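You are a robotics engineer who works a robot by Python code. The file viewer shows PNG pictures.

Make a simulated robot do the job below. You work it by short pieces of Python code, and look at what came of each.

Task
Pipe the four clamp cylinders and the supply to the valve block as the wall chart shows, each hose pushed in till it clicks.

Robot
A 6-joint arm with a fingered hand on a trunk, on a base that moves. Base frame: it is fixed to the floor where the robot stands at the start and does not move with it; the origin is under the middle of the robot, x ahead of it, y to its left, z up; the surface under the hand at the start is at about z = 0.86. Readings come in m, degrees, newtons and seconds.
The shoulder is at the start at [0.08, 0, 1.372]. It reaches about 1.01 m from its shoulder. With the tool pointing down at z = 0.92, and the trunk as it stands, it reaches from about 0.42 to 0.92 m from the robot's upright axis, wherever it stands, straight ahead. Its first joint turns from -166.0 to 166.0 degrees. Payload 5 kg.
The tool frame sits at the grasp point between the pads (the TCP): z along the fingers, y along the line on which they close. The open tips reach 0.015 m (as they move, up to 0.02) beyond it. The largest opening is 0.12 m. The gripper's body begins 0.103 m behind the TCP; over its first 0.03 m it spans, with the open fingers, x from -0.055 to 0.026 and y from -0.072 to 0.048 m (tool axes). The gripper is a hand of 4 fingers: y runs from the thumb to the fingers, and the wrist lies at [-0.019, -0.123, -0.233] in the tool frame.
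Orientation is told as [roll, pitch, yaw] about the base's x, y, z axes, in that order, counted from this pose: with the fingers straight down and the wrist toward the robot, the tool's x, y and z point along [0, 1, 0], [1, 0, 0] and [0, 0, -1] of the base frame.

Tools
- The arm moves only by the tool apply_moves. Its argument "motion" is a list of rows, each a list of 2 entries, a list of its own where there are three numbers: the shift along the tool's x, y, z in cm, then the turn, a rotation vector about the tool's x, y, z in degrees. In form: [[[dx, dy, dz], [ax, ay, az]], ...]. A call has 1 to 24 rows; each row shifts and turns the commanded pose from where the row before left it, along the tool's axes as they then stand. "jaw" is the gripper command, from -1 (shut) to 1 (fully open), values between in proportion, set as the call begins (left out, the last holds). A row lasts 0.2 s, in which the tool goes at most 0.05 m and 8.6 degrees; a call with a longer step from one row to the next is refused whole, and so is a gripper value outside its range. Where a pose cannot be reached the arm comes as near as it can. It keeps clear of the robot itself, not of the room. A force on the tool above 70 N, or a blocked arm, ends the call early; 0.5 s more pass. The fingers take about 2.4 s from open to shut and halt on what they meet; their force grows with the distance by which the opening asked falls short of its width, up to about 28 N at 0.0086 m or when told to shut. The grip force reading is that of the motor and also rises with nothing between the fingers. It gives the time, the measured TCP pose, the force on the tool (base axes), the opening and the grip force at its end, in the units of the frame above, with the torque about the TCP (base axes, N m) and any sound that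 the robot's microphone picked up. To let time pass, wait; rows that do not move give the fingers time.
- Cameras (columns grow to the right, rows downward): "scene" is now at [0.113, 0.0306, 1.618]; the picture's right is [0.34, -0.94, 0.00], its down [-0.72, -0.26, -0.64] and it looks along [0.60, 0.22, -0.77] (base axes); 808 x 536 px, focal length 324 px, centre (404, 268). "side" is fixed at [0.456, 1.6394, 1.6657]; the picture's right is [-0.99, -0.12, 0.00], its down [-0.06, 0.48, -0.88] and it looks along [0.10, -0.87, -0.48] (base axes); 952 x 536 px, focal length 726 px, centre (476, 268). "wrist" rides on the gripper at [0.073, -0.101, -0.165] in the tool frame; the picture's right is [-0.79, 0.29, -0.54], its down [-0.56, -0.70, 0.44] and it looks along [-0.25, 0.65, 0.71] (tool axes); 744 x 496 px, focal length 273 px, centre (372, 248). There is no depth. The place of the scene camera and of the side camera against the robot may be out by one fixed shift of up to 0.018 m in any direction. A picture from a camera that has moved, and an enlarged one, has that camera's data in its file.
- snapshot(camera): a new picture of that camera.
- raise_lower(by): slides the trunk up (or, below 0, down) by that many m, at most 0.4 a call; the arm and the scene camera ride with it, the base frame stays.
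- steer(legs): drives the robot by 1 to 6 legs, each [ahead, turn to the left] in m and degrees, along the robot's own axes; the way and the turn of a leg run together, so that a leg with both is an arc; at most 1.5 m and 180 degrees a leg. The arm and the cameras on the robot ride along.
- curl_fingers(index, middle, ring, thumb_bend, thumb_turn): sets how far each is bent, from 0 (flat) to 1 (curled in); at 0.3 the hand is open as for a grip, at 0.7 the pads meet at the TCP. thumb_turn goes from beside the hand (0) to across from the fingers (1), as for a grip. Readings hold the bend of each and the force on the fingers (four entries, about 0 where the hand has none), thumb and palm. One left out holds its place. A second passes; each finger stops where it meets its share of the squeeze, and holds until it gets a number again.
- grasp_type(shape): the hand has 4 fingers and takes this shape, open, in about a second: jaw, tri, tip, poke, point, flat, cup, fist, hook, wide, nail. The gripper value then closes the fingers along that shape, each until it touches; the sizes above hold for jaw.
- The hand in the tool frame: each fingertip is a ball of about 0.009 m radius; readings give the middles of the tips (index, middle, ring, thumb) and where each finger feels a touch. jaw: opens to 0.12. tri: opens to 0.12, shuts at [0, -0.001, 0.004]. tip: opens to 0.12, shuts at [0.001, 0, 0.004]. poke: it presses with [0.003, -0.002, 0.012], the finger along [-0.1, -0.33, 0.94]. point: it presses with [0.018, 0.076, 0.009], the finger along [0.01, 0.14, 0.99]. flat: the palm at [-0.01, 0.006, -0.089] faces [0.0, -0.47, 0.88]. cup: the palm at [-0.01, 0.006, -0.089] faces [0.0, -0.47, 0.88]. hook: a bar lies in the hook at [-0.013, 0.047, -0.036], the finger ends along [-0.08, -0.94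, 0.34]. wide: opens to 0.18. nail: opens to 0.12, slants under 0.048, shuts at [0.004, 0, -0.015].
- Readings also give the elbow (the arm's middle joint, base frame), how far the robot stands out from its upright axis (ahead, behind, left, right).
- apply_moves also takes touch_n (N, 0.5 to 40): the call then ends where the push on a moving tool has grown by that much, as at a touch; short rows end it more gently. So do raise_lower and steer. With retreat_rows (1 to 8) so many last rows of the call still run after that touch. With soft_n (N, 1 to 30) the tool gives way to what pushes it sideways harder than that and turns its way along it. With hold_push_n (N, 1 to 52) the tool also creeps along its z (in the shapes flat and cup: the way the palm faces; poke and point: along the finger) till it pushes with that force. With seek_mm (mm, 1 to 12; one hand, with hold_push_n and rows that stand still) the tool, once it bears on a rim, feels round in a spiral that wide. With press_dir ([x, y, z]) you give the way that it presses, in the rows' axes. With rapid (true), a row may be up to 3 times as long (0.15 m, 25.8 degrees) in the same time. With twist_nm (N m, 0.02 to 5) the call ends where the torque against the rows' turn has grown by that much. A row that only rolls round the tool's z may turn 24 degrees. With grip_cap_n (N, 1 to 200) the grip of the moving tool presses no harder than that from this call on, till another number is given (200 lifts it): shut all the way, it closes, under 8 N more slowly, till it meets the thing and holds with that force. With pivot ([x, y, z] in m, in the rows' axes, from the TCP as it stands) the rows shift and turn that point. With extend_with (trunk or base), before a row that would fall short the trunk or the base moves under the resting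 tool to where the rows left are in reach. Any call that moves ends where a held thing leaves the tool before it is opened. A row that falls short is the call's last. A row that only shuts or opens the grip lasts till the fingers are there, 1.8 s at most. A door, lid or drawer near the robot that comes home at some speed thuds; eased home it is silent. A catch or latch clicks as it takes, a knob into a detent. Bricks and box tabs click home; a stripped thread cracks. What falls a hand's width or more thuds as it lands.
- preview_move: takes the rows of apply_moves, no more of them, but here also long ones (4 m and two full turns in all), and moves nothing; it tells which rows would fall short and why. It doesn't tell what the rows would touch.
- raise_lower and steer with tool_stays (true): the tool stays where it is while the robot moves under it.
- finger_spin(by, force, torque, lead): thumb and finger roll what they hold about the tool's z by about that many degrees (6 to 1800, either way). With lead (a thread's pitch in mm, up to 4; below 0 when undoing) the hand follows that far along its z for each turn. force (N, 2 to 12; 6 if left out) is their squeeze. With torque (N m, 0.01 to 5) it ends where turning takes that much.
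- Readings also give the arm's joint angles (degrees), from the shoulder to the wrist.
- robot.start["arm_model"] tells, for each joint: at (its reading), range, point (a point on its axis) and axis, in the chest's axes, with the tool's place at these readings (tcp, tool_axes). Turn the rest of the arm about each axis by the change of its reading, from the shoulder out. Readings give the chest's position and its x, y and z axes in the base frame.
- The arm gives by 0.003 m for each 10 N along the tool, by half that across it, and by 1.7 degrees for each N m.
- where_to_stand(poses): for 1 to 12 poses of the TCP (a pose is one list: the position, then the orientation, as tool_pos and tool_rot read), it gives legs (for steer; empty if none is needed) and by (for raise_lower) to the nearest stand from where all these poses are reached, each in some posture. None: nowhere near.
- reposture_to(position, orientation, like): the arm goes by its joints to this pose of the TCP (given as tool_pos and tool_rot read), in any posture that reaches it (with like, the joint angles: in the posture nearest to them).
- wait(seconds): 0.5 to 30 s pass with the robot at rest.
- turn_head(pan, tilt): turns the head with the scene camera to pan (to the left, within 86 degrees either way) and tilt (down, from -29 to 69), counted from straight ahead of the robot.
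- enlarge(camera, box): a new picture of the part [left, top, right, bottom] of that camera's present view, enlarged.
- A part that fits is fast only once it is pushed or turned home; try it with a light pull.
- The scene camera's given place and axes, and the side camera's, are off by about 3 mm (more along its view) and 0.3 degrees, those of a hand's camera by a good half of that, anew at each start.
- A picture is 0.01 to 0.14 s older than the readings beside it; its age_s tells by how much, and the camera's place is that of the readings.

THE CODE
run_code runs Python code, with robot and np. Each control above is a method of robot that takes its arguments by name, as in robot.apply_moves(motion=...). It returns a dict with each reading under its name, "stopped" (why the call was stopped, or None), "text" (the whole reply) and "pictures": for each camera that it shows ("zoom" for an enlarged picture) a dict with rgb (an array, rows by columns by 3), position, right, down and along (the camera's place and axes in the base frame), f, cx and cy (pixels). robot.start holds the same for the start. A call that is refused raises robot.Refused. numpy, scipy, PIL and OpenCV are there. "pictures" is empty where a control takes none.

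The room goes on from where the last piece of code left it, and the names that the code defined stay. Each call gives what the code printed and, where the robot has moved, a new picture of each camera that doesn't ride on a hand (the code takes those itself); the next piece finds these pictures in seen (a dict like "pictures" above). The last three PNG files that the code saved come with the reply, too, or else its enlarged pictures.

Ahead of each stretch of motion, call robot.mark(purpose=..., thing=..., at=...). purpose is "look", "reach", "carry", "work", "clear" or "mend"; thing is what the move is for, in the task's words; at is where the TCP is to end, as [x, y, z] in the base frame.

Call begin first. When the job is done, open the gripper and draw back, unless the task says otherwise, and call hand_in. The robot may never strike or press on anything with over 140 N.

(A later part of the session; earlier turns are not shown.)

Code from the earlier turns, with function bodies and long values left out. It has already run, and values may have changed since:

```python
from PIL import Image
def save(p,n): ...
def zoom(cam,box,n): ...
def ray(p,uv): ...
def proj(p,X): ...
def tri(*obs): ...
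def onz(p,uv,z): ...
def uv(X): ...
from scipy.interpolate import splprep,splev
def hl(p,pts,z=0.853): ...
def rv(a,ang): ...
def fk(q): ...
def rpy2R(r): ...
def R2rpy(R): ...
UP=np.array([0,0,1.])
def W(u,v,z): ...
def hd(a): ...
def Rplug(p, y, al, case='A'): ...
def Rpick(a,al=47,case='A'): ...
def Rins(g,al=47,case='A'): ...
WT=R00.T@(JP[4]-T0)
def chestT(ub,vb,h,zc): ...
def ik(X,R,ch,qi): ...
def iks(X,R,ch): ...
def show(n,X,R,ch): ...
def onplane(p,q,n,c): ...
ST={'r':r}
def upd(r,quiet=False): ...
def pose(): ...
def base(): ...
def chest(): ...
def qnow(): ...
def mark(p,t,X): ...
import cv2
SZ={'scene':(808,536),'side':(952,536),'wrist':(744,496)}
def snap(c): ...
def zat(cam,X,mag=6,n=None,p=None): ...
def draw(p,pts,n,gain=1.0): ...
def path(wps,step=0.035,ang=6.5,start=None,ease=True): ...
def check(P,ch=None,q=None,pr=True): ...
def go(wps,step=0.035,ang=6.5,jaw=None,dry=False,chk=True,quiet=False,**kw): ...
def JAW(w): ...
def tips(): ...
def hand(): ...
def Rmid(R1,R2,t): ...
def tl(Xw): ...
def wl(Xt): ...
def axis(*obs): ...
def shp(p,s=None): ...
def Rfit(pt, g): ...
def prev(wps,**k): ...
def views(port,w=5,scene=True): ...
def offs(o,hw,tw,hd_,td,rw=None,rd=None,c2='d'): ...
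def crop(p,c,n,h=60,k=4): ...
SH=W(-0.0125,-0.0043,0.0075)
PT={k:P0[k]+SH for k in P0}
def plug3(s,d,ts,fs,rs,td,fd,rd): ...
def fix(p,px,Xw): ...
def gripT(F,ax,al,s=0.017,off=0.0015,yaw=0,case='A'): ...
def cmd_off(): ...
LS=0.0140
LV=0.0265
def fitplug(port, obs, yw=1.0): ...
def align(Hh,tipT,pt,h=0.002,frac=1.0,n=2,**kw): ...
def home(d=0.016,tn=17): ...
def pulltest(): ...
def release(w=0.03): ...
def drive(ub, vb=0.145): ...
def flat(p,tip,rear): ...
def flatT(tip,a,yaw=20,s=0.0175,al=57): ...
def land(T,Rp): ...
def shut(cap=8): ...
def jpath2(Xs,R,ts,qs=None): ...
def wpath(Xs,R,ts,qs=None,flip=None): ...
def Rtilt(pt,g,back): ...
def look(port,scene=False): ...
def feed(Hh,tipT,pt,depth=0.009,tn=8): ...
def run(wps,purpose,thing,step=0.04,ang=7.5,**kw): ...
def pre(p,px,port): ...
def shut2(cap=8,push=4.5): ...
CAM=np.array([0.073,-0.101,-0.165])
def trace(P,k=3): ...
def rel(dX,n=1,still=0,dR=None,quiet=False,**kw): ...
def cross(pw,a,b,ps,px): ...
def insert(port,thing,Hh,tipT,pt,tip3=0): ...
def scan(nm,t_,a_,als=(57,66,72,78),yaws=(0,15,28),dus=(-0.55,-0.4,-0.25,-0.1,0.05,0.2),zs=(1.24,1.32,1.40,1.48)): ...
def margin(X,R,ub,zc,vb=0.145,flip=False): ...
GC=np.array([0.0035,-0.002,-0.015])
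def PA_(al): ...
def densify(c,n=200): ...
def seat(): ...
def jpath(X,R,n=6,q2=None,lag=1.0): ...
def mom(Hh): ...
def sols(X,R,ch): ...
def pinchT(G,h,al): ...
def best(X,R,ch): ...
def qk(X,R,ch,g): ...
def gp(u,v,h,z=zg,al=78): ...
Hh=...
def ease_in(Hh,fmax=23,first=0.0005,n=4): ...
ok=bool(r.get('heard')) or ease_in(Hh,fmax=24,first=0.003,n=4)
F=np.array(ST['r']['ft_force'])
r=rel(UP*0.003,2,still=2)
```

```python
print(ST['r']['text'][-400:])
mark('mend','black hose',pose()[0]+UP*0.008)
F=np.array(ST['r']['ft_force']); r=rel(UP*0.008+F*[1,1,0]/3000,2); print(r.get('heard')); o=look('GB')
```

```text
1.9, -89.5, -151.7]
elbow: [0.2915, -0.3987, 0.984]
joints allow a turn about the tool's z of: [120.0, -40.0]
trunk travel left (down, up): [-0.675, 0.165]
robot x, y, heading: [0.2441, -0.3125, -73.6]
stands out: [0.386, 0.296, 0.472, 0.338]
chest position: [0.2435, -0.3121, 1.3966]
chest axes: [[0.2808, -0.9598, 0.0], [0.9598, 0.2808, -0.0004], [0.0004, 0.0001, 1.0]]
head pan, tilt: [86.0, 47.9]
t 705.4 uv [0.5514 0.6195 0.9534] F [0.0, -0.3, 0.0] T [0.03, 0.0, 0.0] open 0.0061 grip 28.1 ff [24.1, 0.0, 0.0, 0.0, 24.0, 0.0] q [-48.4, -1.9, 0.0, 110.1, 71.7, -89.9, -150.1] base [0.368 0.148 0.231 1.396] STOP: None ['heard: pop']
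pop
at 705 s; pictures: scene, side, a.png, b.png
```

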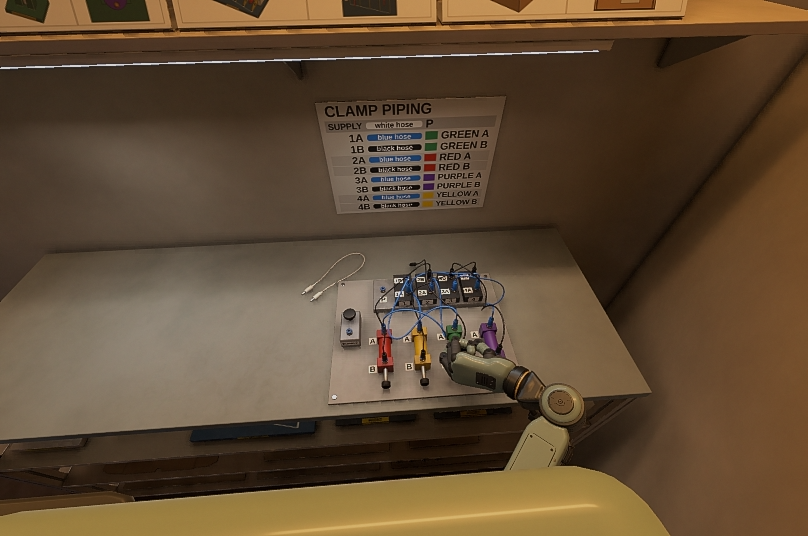

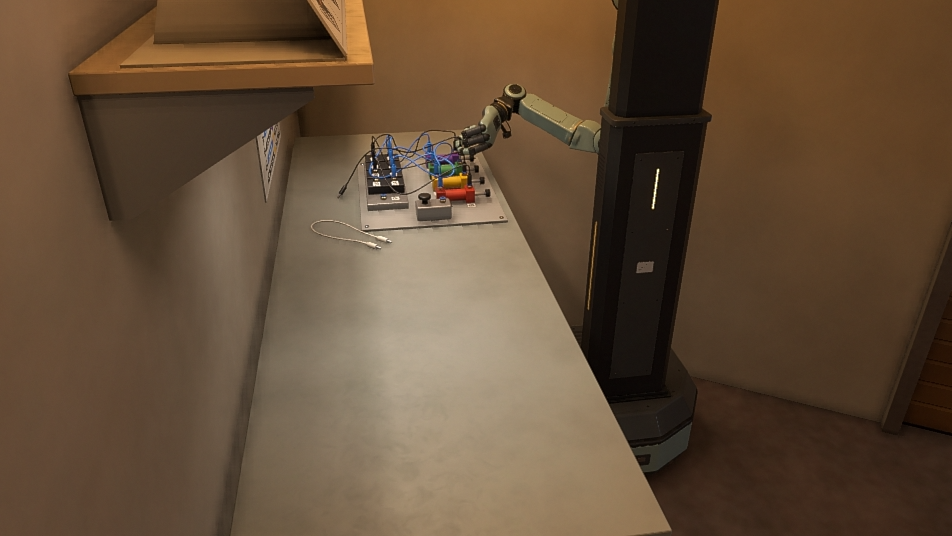

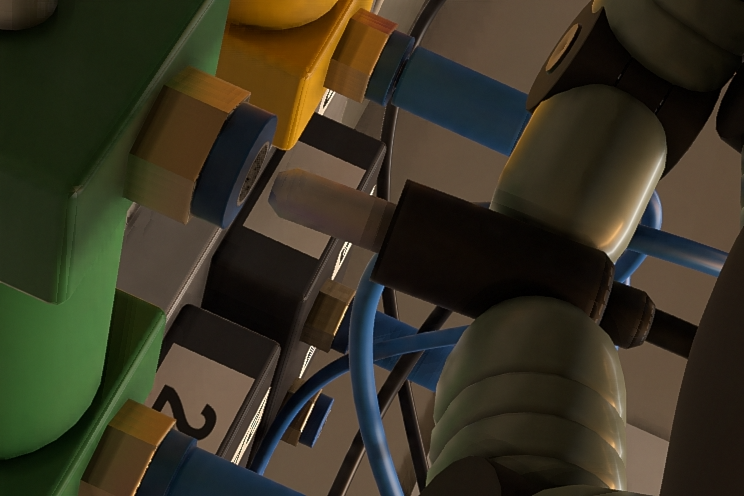

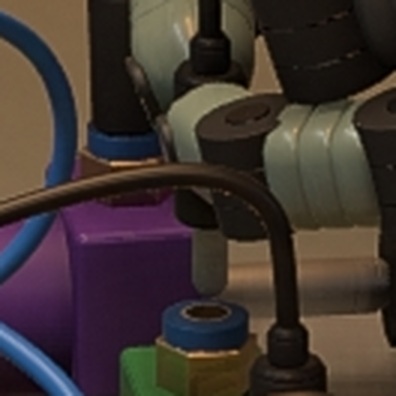

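```python
Hh,tipT,pt=fitplug('GB',[(o['w'],0,(253,175),{0:(271,190),LS:(392,233),LS+LV+0.005:(652,323)}),(o['d'],1,(206,312),{0:(209,294),LS+LV+0.005:(209,40)})])
X,R=pose(); D=Hh-X-R@tipT
z0=X[2]+D[2]; mark('work','black hose',X+D-UP*0.014)
r=feed(Hh,tipT,pt,0.009,8); dep=z0-pose()[0][2]; print('depth %.4f'%dep,r.get('heard')); mom(Hh)
if dep>0.0055:
    for i in range(4):
        r=rel(-UP*0.004,2,still=1,quiet=True); print('depth %.4f'%(z0-pose()[0][2]),r.get('heard')); F,M=mom(Hh)
        if F[2]>20: break
hand(); o=look('GB')
```

```text
tipT [ 0.0375 -0.0031 -0.0054] alpha 69.9 skew -3.2 sd [0.2 0.4 0.5 0.9 0.7] chi 4.0 grip from front 0.0205 off 0.0009
hole [0.5557 0.6027 0.917 ] map diff [-0.0017 -0.0014 -0.001 ] hole-tip [-0.0015  0.0008 -0.0033] axis [ 0.0932  0.0049 -0.9956]
t 708.2 uv [0.5524 0.6204 0.9434] F [0.8, 1.0, 2.0] T [0.04, 0.07, -0.02] open 0.0059 grip 28.0 ff [24.9, 0.1, 0.0, 0.0, 24.3, 0.0] q [-48.5, -2.0, 0.0, 108.3, 71.7, -89.2, -151.8] base [0.368 0.148 0.231 1.396] STOP: stopped in row 7: the force on the tool changed by as much as was asked; the commanded pose now lies on the row's line, as far along as the tool got ["stopped in row 7: the force on the tool changed by as much as was asked; the commanded pose now lies on the row's line, as far along as the tool got"]
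tips [0.0067, 0.0098, -0.0153] [0.0032, -0.0137, -0.0184] touch [[0.0062, 0.005, -0.0159], None, None, [0.0036, -0.0077, -0.0177]] bend [0.75, 1.0, 1.0, 0.48, 1.0]
depth 0.0067 None
   F [-0.7  1.   2. ] M at stem [-0.053  0.042 -0.01 ]
depth 0.0087 None
   F [-1.6  0.3  9.4] M at stem [ 0.008  0.075 -0.023]
depth 0.0100 None
   F [-3.  -0.6 14.3] M at stem [0.001 0.044 0.063]
depth 0.0153 snap
   F [-2.5 -0.  14.1] M at stem [-0.021  0.053 -0.025]
depth 0.0165 None
   F [-0.2 -0.9 19.4] M at stem [ 0.075  0.202 -0.065]
tips [0.0067, 0.0098, -0.0153] [0.0006, -0.0152, -0.0179] touch [[0.0056, 0.0046, -0.0156], None, None, [0.0008, -0.0076, -0.0181]] bend [0.75, 1.0, 1.0, 0.48, 1.0]
at 711 s; pictures: scene, side, a.png, b.png
```

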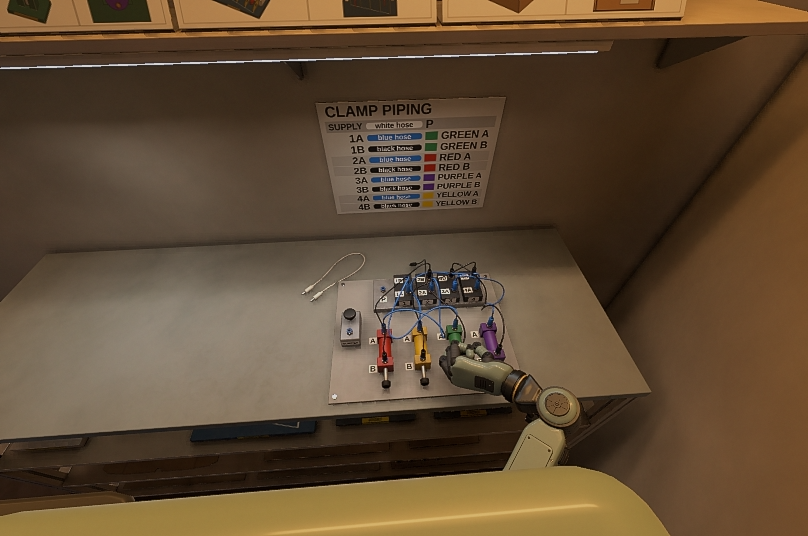

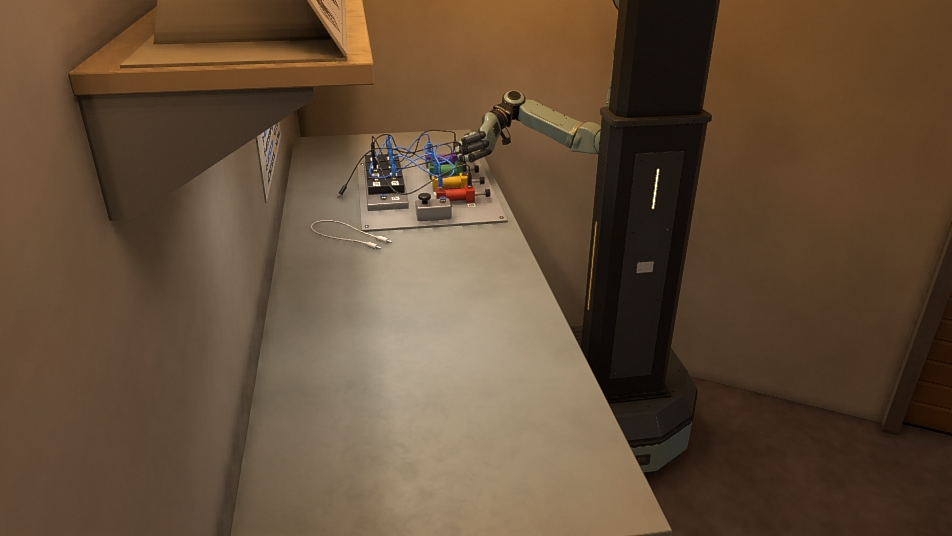

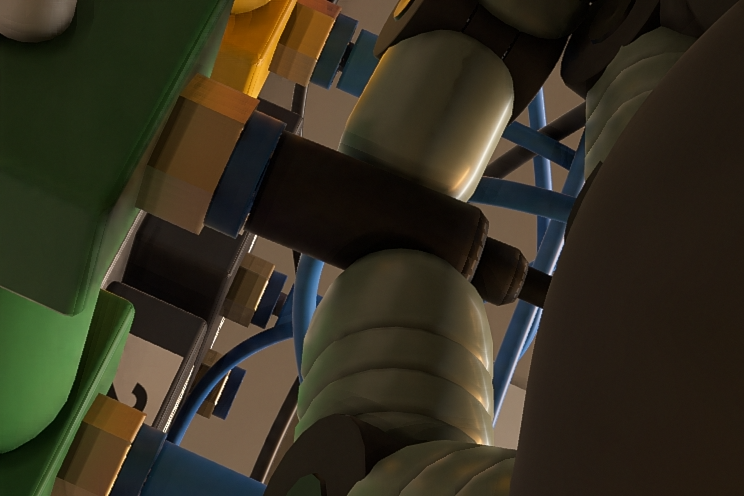

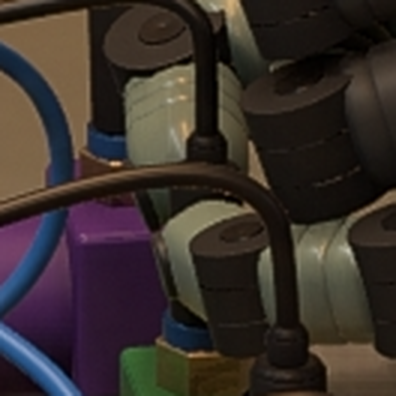

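```python
ims=[]
def shot(port):
    X,R=pose(); p=zat('wrist',PT[port]+UP*0.004,6); c=proj(p,PT[port]+UP*0.002).astype(int)
    ims.append(Image.fromarray(p['rgb'].astype(np.uint8)).crop((c[0]-110,c[1]-110,c[0]+130,c[1]+130)).point(lambda a:min(255,a*1.8)))
def strip(n='a.png'):
    im=Image.new('RGB',(240*len(ims),240))
    for i,a in enumerate(ims): im.paste(a,(240*i,0))
    im.save(n)
shot('GB'); F=np.array(ST['r']['ft_force'])
r=rel(UP*(F[2]+1)/1760,3,still=2,quiet=True); print('z %.4f'%pose()[0][2],r.get('heard')); mom(Hh); shot('GB'); zs=pose()[0][2]
for i in range(3):
    r=rel(UP*0.0025,1,still=2,quiet=True); print('z %.4f'%pose()[0][2],r.get('heard')); F,M=mom(Hh); shot('GB')
    if F[2]<-7.5 or pose()[0][2]-zs>0.004: break
strip()
```

```text
z 0.9357 None
   F [ 0.7 -1.1 -5.5] M at stem [ 0.058  0.071 -0.009]
z 0.9368 None
   F [  0.1  -1.2 -10.7] M at stem [-0.017  0.061 -0.039]
at 713 s; pictures: scene, side, a.png
```

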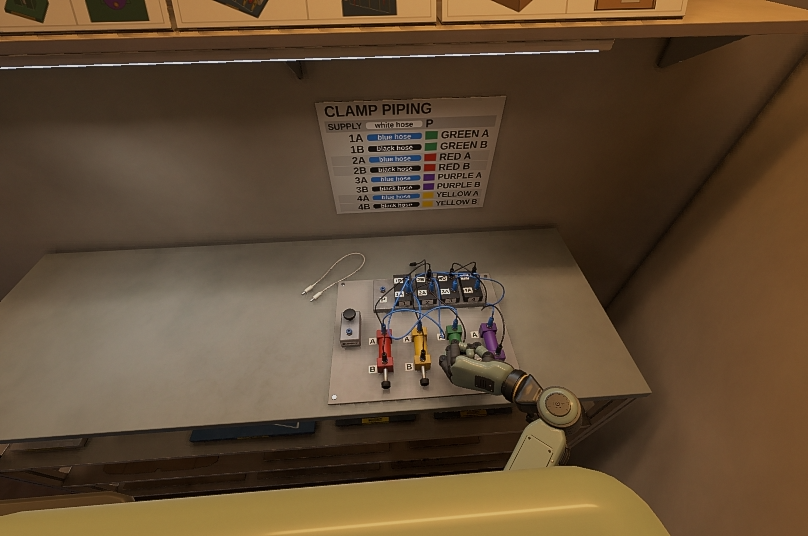

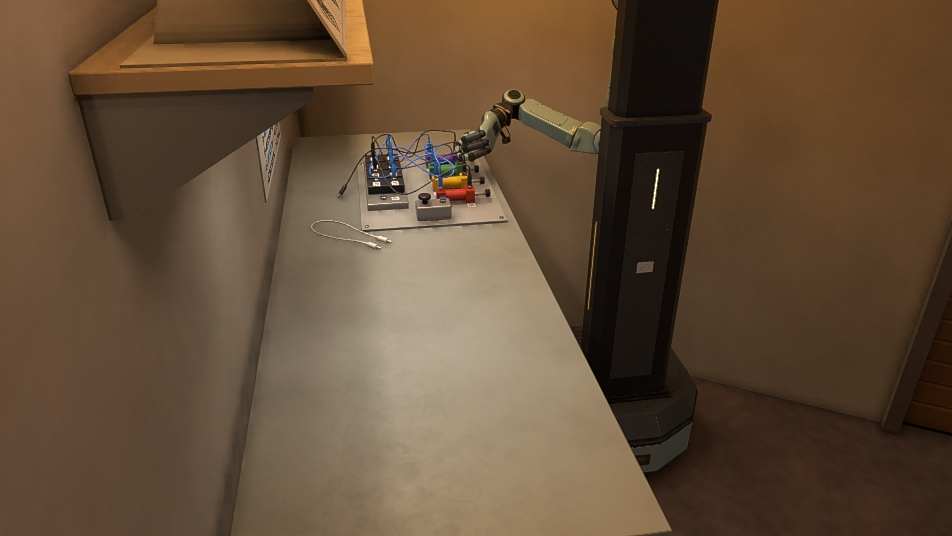

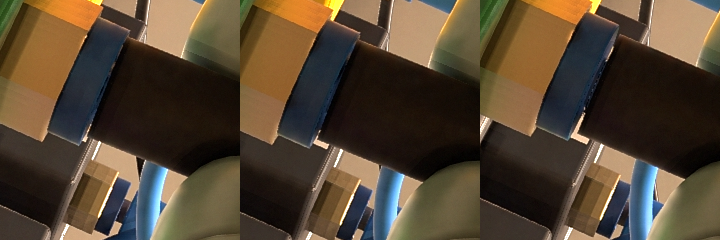

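```python
mark('clear','black hose',pose()[0]-hd(94)*0.025+UP*0.014)
release(0.024)
def gaps(cam,ports,n,mag=6,hw=0.022,gain=1.9):
    p=snap(cam); tiles=[]
    for k in ports:
        C=PT[k]+UP*0.006-(SH if cam!='wrist' else 0); c=proj(p,C); w,h=SZ[cam]
        if not(2<c[0]<w-2 and 2<c[1]<h-2) or (C-np.array(p['position']))@np.array(p['along'])<0: print(k,'out of view'); continue
        z=zat(cam,C,mag,None,p); c=proj(z,C); up=proj(z,C+UP*0.01)-c; dist=(C-np.array(z['position']))@np.array(z['along']); sc=z['f']/dist
        ang=np.arctan2(up[1],up[0])+np.pi/2; s=sc*2*hw/300
        M=np.array([[np.cos(ang)*s,-np.sin(ang)*s,0],[np.sin(ang)*s,np.cos(ang)*s,0]]); M[:,2]=c-M[:,:2]@[150,150]
        im=cv2.warpAffine(z['rgb'].astype(np.uint8),M,(300,300),flags=cv2.INTER_CUBIC|cv2.WARP_INVERSE_MAP)
        im=np.clip(255*(im/255.*gain)**0.8,0,255).astype(np.uint8); cv2.putText(im,k,(5,22),0,0.8,(255,255,0),2); tiles.append(im)
    while len(tiles)%4: tiles.append(np.zeros((300,300,3),np.uint8))
    Image.fromarray(np.vstack([np.hstack(tiles[i:i+4]) for i in range(0,len(tiles),4)])).save(n)
ALL=['RA','YA','GA','PA','RB','YB','GB','PB','1A','2A','3A','4A','2B','3B','4B']
save(snap('wrist'),'c.png'); gaps('wrist',ALL,'a.png'); gaps('side',ALL,'b.png',hw=0.035,gain=1.5)
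```

```text
opened 0.0262 [0.4, -0.2, 0.8] 714.8
at 715 s; pictures: scene, side, c.png, a.png, b.png
```

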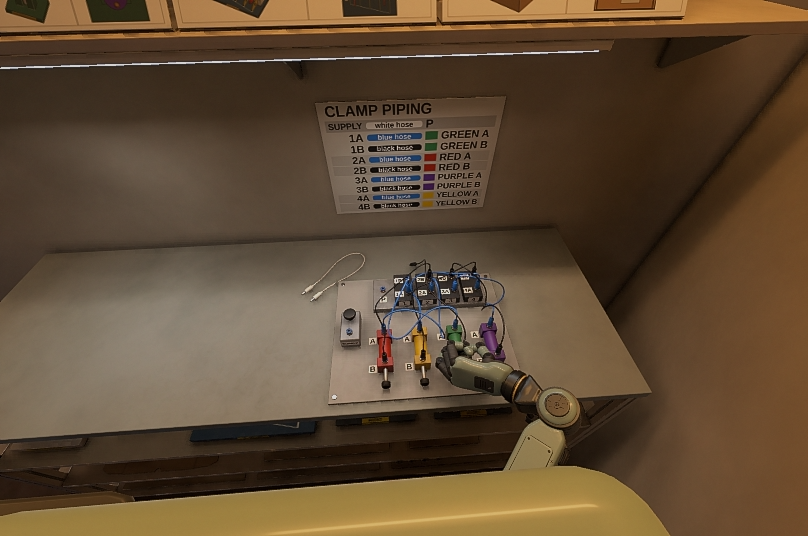

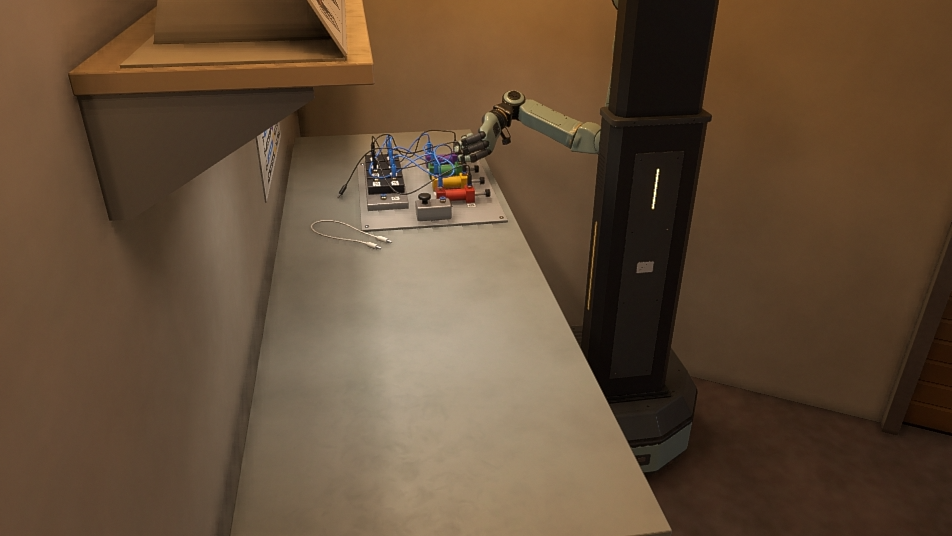

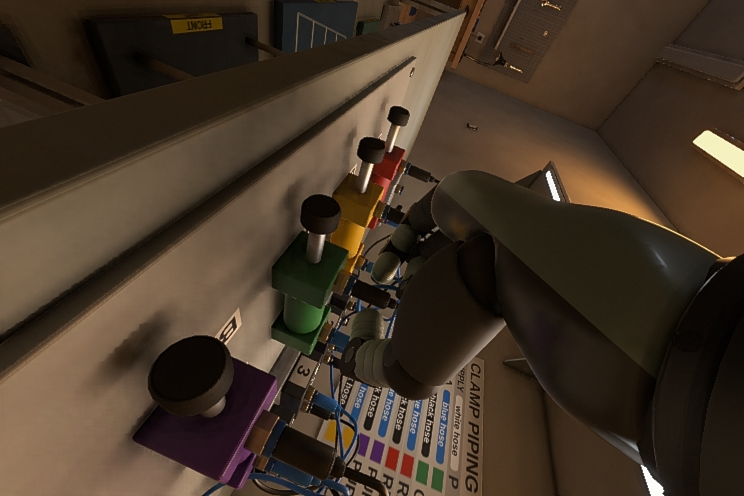

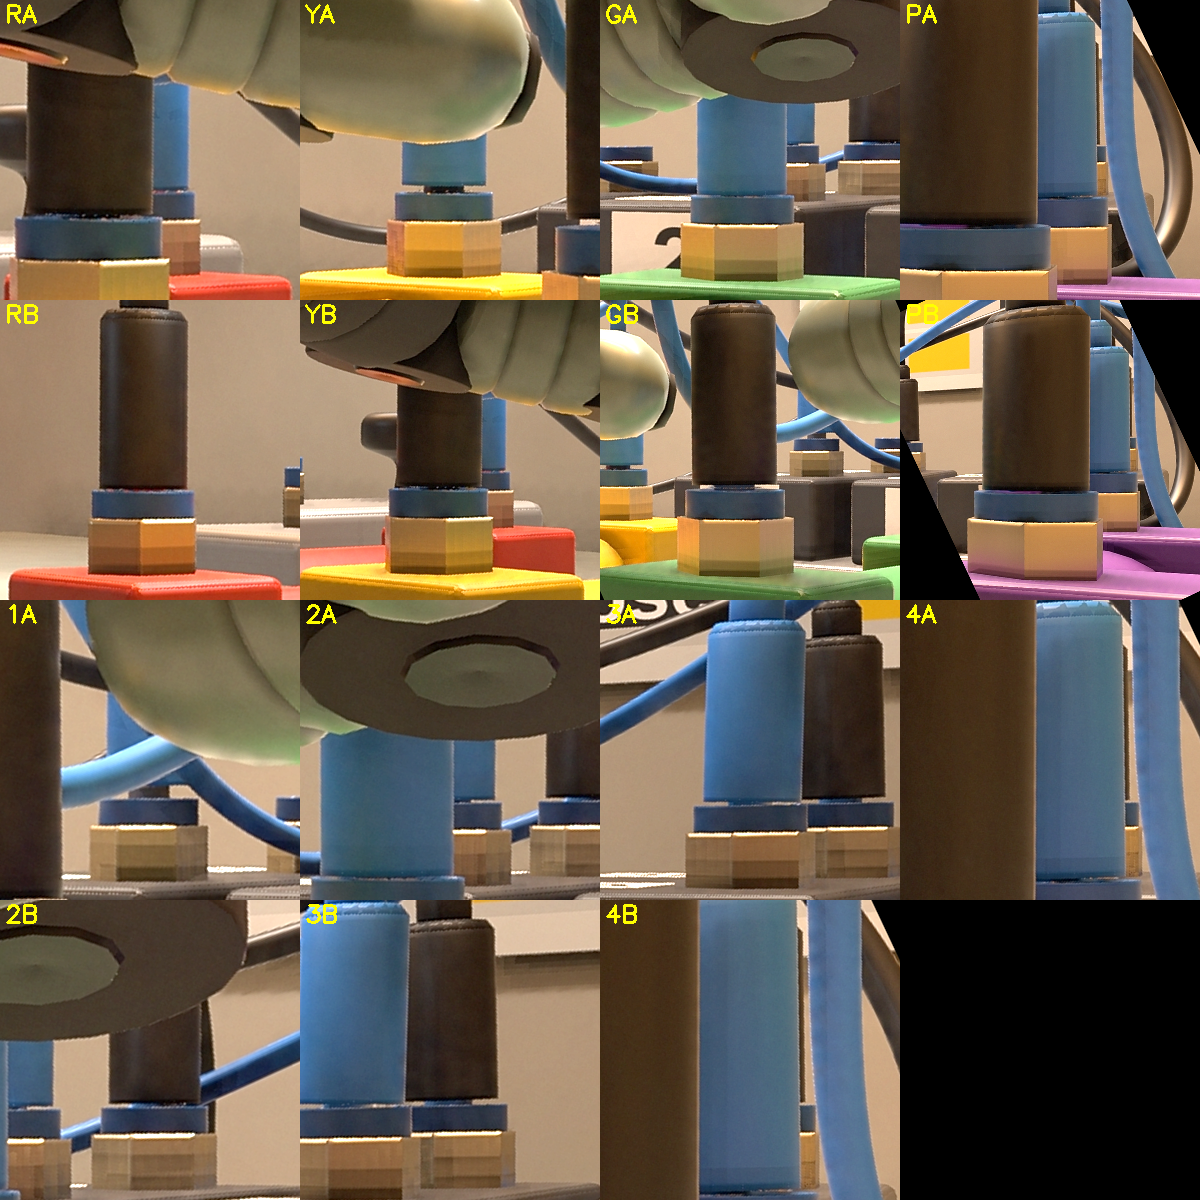

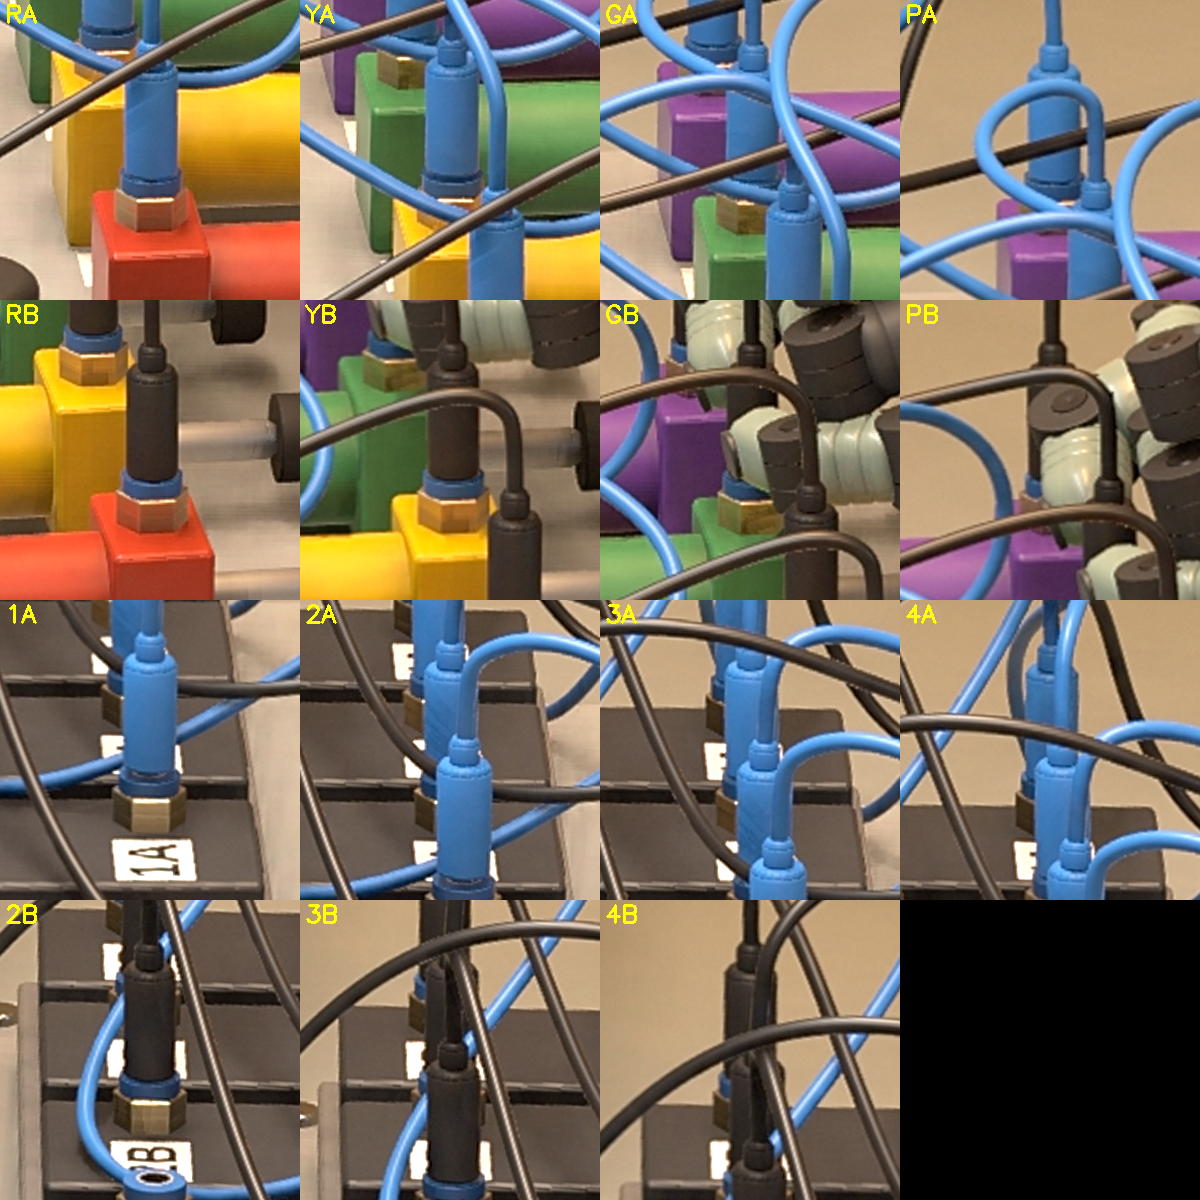

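```python
s_=zat('scene',W(0.46,0.69,0.95)-SH,6,'a.png'); d_=zat('side',W(0.46,0.69,0.96)-SH,6,'b.png'); w_=zat('wrist',W(0.46,0.68,0.95),3,'c.png')
```

```text
at 715 s; pictures: a.png, b.png, c.png
```

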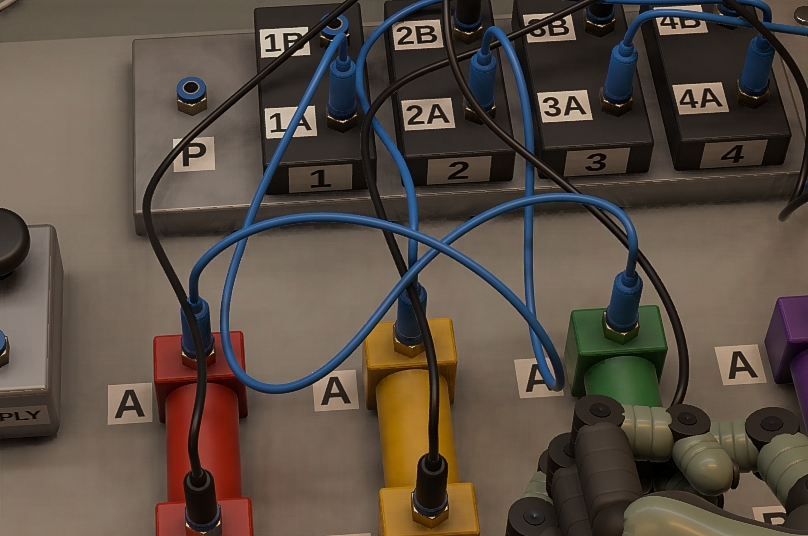

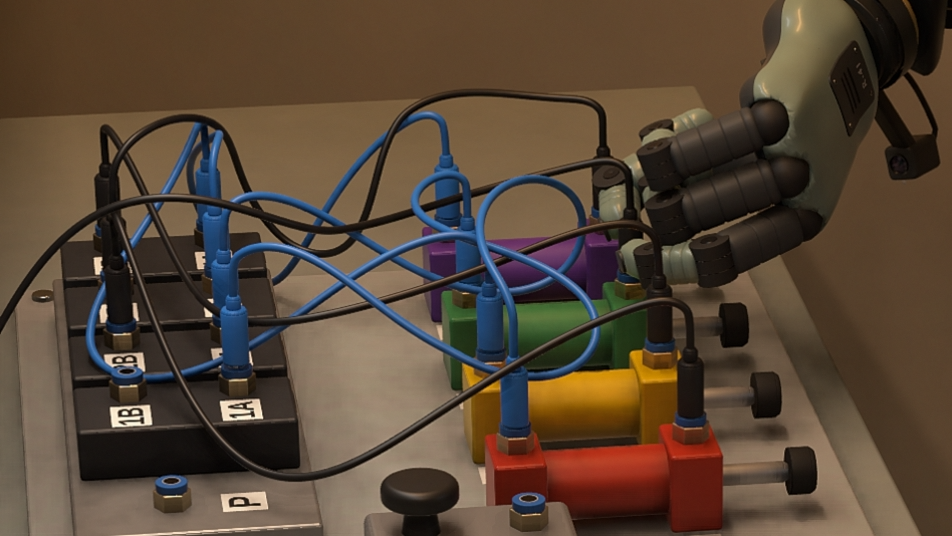

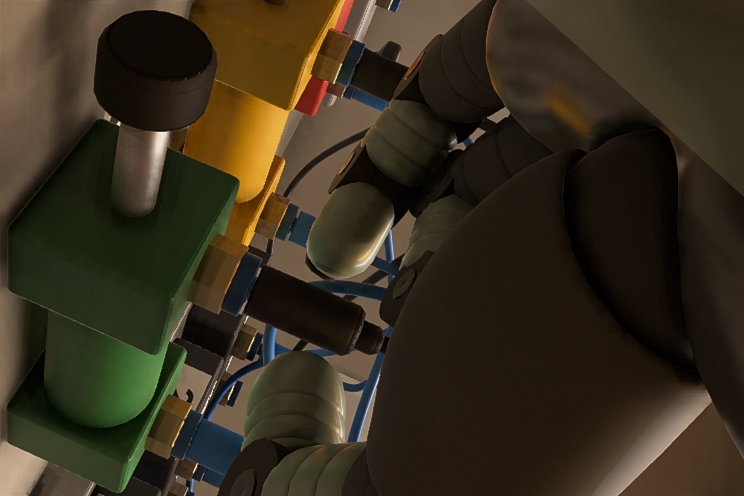

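```python
def curve3(sp,dp,n=14):
    def dens(p,n):
        p=np.array(p,float); tck,u_=splprep(p.T,s=0,k=min(3,len(p)-1)); return np.array(splev(np.linspace(0,1,n),tck)).T
    A=dens(sp,60); B=dens(dp,60); S=shp(s_); Dd=shp(d_)
    C=np.zeros((60,60)); XX=np.zeros((60,60,3))
    for i,a in enumerate(A):
        for j,b in enumerate(B):
            XX[i,j],e=tri((S,a),(Dd,b)); C[i,j]=e[0]
    Dm=np.full((61,61),1e9); Dm[0,0]=0
    for i in range(60):
        for j in range(60): Dm[i+1,j+1]=C[i,j]+min(Dm[i,j],Dm[i,j+1]+0.3,Dm[i+1,j]+0.3)
    i=j=60; out=[]
    while i>0 and j>0:
        out.append(XX[i-1,j-1]); k=np.argmin([Dm[i-1,j-1],Dm[i-1,j],Dm[i,j-1]]); i,j=(i-1,j-1) if k==0 else ((i-1,j) if k==1 else (i,j-1))
    return np.array(out[::-1])
HS={}
HS['GA']=curve3([(632,270),(620,215),(550,198),(470,222),(420,268),(360,335),(280,390),(228,340),(245,225),(300,110),(343,35)],[(468,222),(465,180),(440,175),(415,200),(470,238),(560,275),(595,320),(570,368),(520,378),(450,355),(340,275),(265,248),(235,270)])
HS['RA']=curve3([(195,295),(215,245),(320,217),(430,240),(520,305),(558,380),(535,345),(528,200),(520,80),(492,30)],[(513,360),(505,290),(482,220),(520,180),(582,220),(555,275),(500,290),(430,278),(330,225),(260,195),(225,215)])
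HS['YB']=curve3([(433,460),(432,350),(410,280),(370,180),(380,100),(440,67)],[(657,270),(640,228),(590,228),(490,268),(400,295),(260,323),(210,305)])
HS['YA']=curve3([(413,280),(412,190),(385,135),(362,85),(390,20)],[(488,285),(480,245),(440,235),(360,270),(260,340),(170,378),(100,360)])
for k,c in HS.items(): print(k,[uv(x).round(3).tolist() for x in c[::6]])
ch=chest()
for g in (70,85,100):
    for al in (40,50):
        Ri=Rfit(PA_(al),g); Xi=PT['YA']+UP*0.02-Ri@GC; print(g,al,qk(Xi,Ri,ch,(60,-80,-120)),'cam',uv(Xi+Ri@CAM).round(3),'wrist',uv(Xi+Ri@WT).round(3))
```

```text
GA [[0.557, 0.683, 0.948], [0.55, 0.695, 0.975], [0.515, 0.709, 0.967], [0.479, 0.692, 0.969], [0.451, 0.665, 0.966], [0.423, 0.642, 0.953], [0.392, 0.652, 0.936], [0.381, 0.687, 0.937], [0.394, 0.719, 0.951], [0.409, 0.743, 0.967], [0.429, 0.772, 0.983], [0.441, 0.802, 0.973]]
RA [[0.37, 0.684, 0.949], [0.377, 0.685, 0.979], [0.408, 0.692, 0.99], [0.444, 0.683, 0.997], [0.473, 0.667, 0.997], [0.5, 0.651, 0.985], [0.517, 0.633, 0.949], [0.514, 0.66, 0.929], [0.51, 0.694, 0.933], [0.518, 0.723, 0.944], [0.521, 0.753, 0.964], [0.511, 0.783, 0.984]]
YB [[0.463, 0.602, 0.951], [0.464, 0.608, 0.97], [0.465, 0.625, 0.976], [0.464, 0.649, 0.971], [0.46, 0.672, 0.964], [0.456, 0.694, 0.958], [0.45, 0.717, 0.955], [0.448, 0.74, 0.95], [0.45, 0.763, 0.944], [0.456, 0.786, 0.94], [0.473, 0.805, 0.939]]
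YA [[0.463, 0.684, 0.95], [0.465, 0.687, 0.969], [0.466, 0.697, 0.974], [0.465, 0.711, 0.975], [0.462, 0.728, 0.97], [0.458, 0.748, 0.96], [0.456, 0.766, 0.949], [0.454, 0.785, 0.938], [0.452, 0.804, 0.927], [0.452, 0.824, 0.919], [0.457, 0.842, 0.916], [0.47, 0.859, 0.917]]
70 40 (33, [-77, 5, 114, 33, -77, -92]) cam [0.505 0.51  1.008] wrist [0.534 0.528 1.12 ]
70 50 (32, [-78, 0, 115, 34, -66, -100]) cam [0.501 0.5   0.981] wrist [0.524 0.5   1.096]
85 40 (28, [-73, 9, 108, 44, -87, -106]) cam [0.548 0.527 1.008] wrist [0.572 0.552 1.12 ]
85 50 (37, [-72, 4, 110, 48, -78, -115]) cam [0.547 0.517 0.981] wrist [0.57  0.522 1.096]
100 40 (18, [-70, 14, 101, 52, -97, -118]) cam [0.586 0.554 1.008] wrist [0.603 0.585 1.12 ]
100 50 (25, [-68, 10, 102, 56, -90, -127]) cam [0.588 0.544 0.981] wrist [0.608 0.555 1.096]
at 715 s; pictures: none, as the robot has not moved
```

```python
X,R=pose(); G=X+R@GC
R2=rv(UP,np.radians(-17))@R; G2=G-hd(90)*0.03+UP*0.006
mark('clear','black hose',G2-R2@GC)
go([(G-hd(94)*0.014+UP*0.003-R@GC,R),(G2-R2@GC,R2)],step=0.02)
X,R=pose(); print(uv(X+R@CAM)); gaps('wrist',ALL,'a.png')
```

```text
rows 6 maxerr 0.0000 maxstep [1. 3. 4. 2. 5. 2.] qmin [ -49.  -14.  107.   66.  -90. -153.] qmax [ -47.   -2.  119.   72.  -73. -147.] end [ -49.  -14.  119.   66.  -73. -147.] elbow min z 0.99 end elbow [0.41 0.1  0.99]
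t 716.4 uv [0.557  0.5901 0.9398] F [-1.0, 0.8, 0.2] T [-0.01, 0.01, -0.01] open 0.0247 grip 0.1 ff [0.1, 0.0, 0.0, 0.1, 0.1, 0.0] q [-49.7, -14.4, 0.0, 119.2, 66.1, -72.0, -147.0] base [0.368 0.148 0.231 1.396] STOP: None []
[0.6157 0.3921 0.9309]
at 716 s; pictures: scene, side, a.png
```

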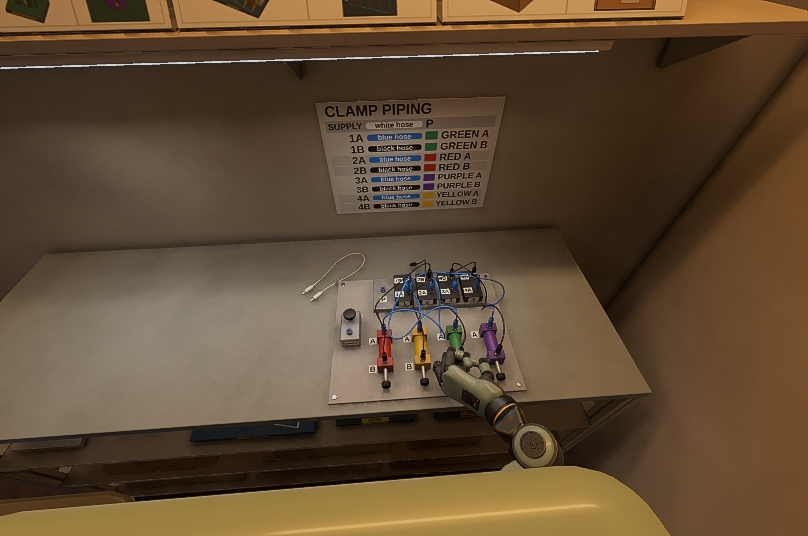

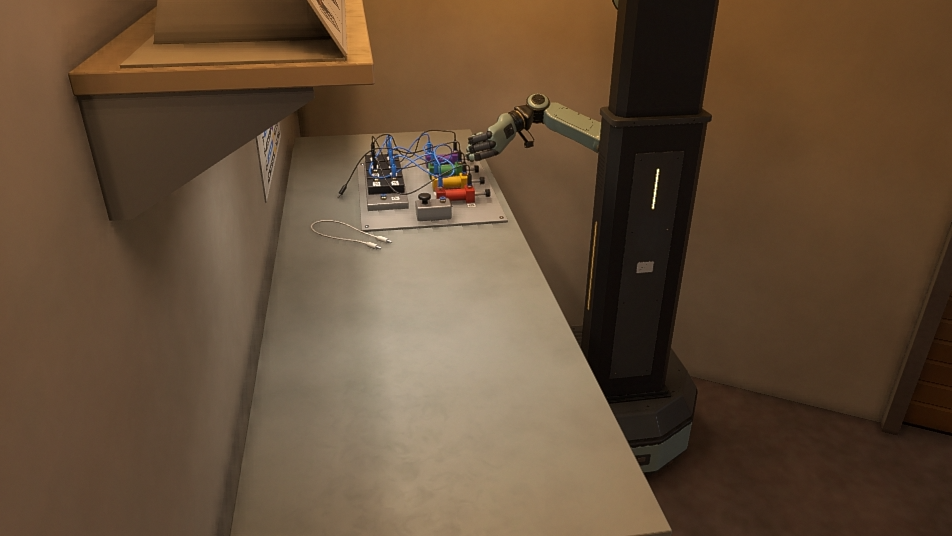

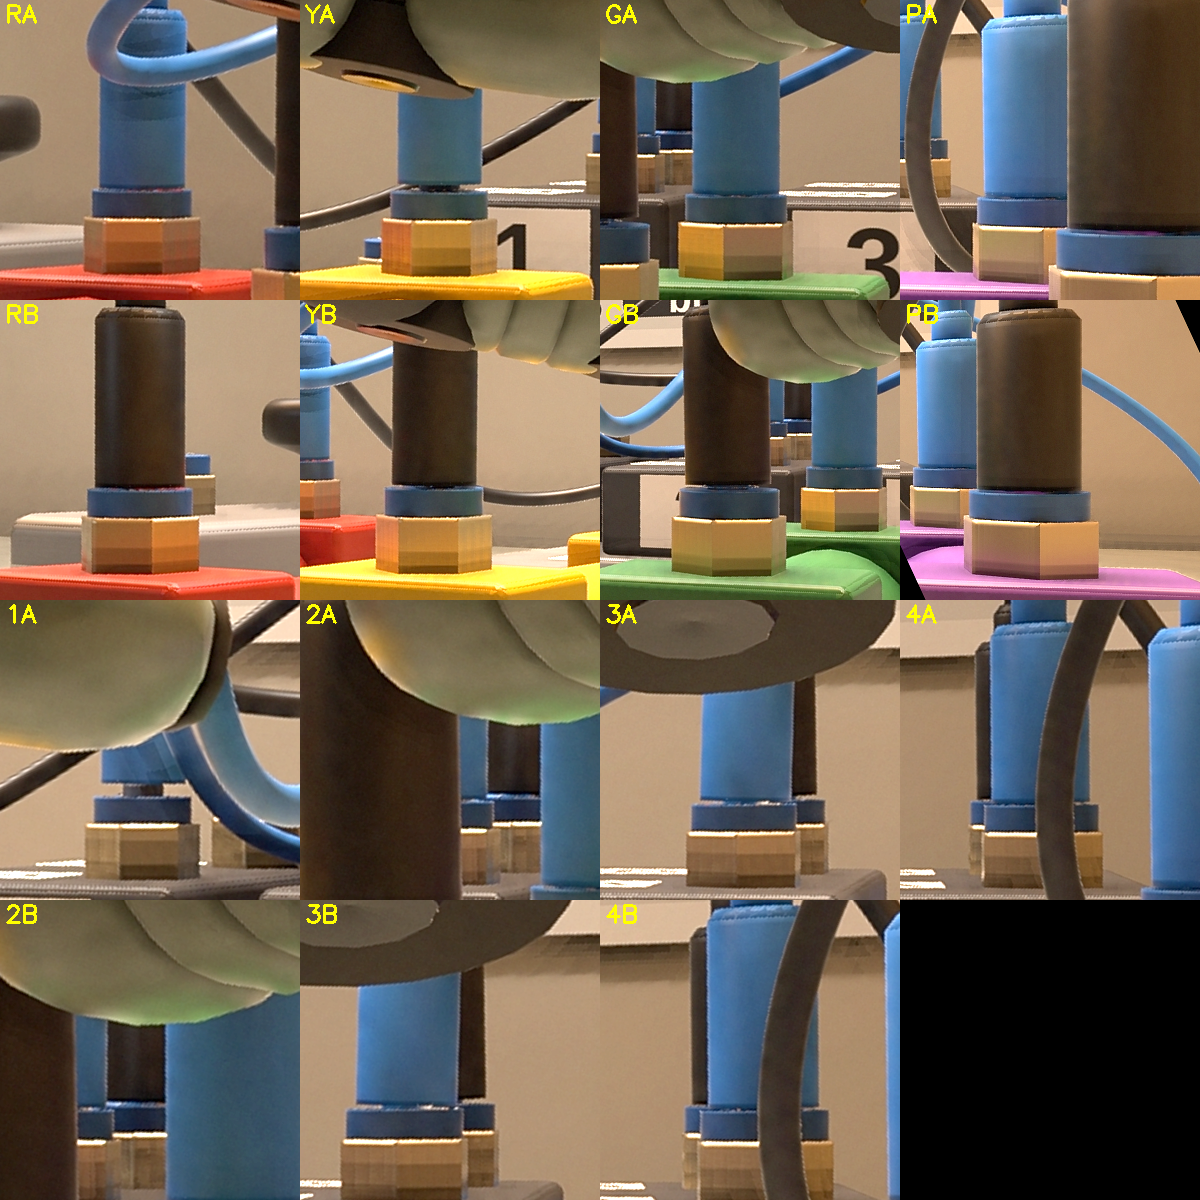

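```python
X,R=pose(); G=X+R@GC; Ry=Rfit(PA_(42),88); GY=PT['YA']+W(-0.0012,-0.0008,0.0205)
def gw(G,R): return (G-R@GC,R)
wps=[gw(G+W(0,-0.008,0.05),Rmid(R,Ry,0.15)),gw(W(0.53,0.62,1.05),Rmid(R,Ry,0.55)),gw(W(0.47,0.705,1.05),Ry),gw(W(0.458,0.724,1.015),Ry)]
run(wps,'mend','blue hose at YELLOW A',jaw=JAW(0.033),step=0.035)
mark('mend','blue hose at YELLOW A',GY-Ry@GC)
go([gw(W(0.458,0.724,0.955),Ry),gw(W(0.459,0.712,0.942),Ry)],step=0.02,touch_n=6); hand()
w_=zat('wrist',GY,3,'a.png'); d_=zat('side',GY-SH+UP*0.01,6,'b.png'); s_=zat('scene',GY-SH,6,'c.png')
```

```text
rows 10 maxerr 0.0000 maxstep [ 5.  7.  5.  4.  6. 11.] qmin [ -74.  -14.  108.   46.  -98. -147.] qmax [-48.  19. 131.  66. -72. -98.] end [ -74.   18.  108.   46.  -93. -102.] elbow min z 0.99 end elbow [0.49 0.31 1.02]
t 718.8 uv [0.4576 0.7369 1.0071] F [-1.0, 0.2, 0.3] T [-0.04, -0.03, -0.01] open 0.034 grip 0.0 ff [0.0, 0.0, 0.1, 0.1, 0.0, 0.0] q [-73.9, 18.5, 0.0, 108.0, 45.5, -93.0, -101.5] base [0.368 0.147 0.231 1.396] STOP: None []
rows 6 maxerr 0.0000 maxstep [0. 1. 2. 0. 2. 2.] qmin [ -74.   13.  102.   46.  -93. -110.] qmax [ -73.   19.  108.   46.  -86. -102.] end [ -73.   13.  103.   46.  -86. -110.] elbow min z 1.01 end elbow [0.48 0.27 1.01]
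t 722.4 uv [0.4557 0.7252 0.9328] F [1.3, -0.5, 0.7] T [0.03, 0.09, -0.01] open 0.034 grip 0.0 ff [0.1, 0.0, 0.0, 0.1, 0.0, 0.0] q [-73.5, 12.8, 0.0, 102.7, 45.9, -85.6, -109.6] base [0.368 0.148 0.231 1.396] STOP: None []
tips [0.0032, 0.0256, -0.0152] [0.0028, -0.0273, -0.0169] touch None bend [0.7, 0.93, 0.95, 0.48, 1.0]
at 722 s; pictures: scene, side, a.png, b.png, c.png
```

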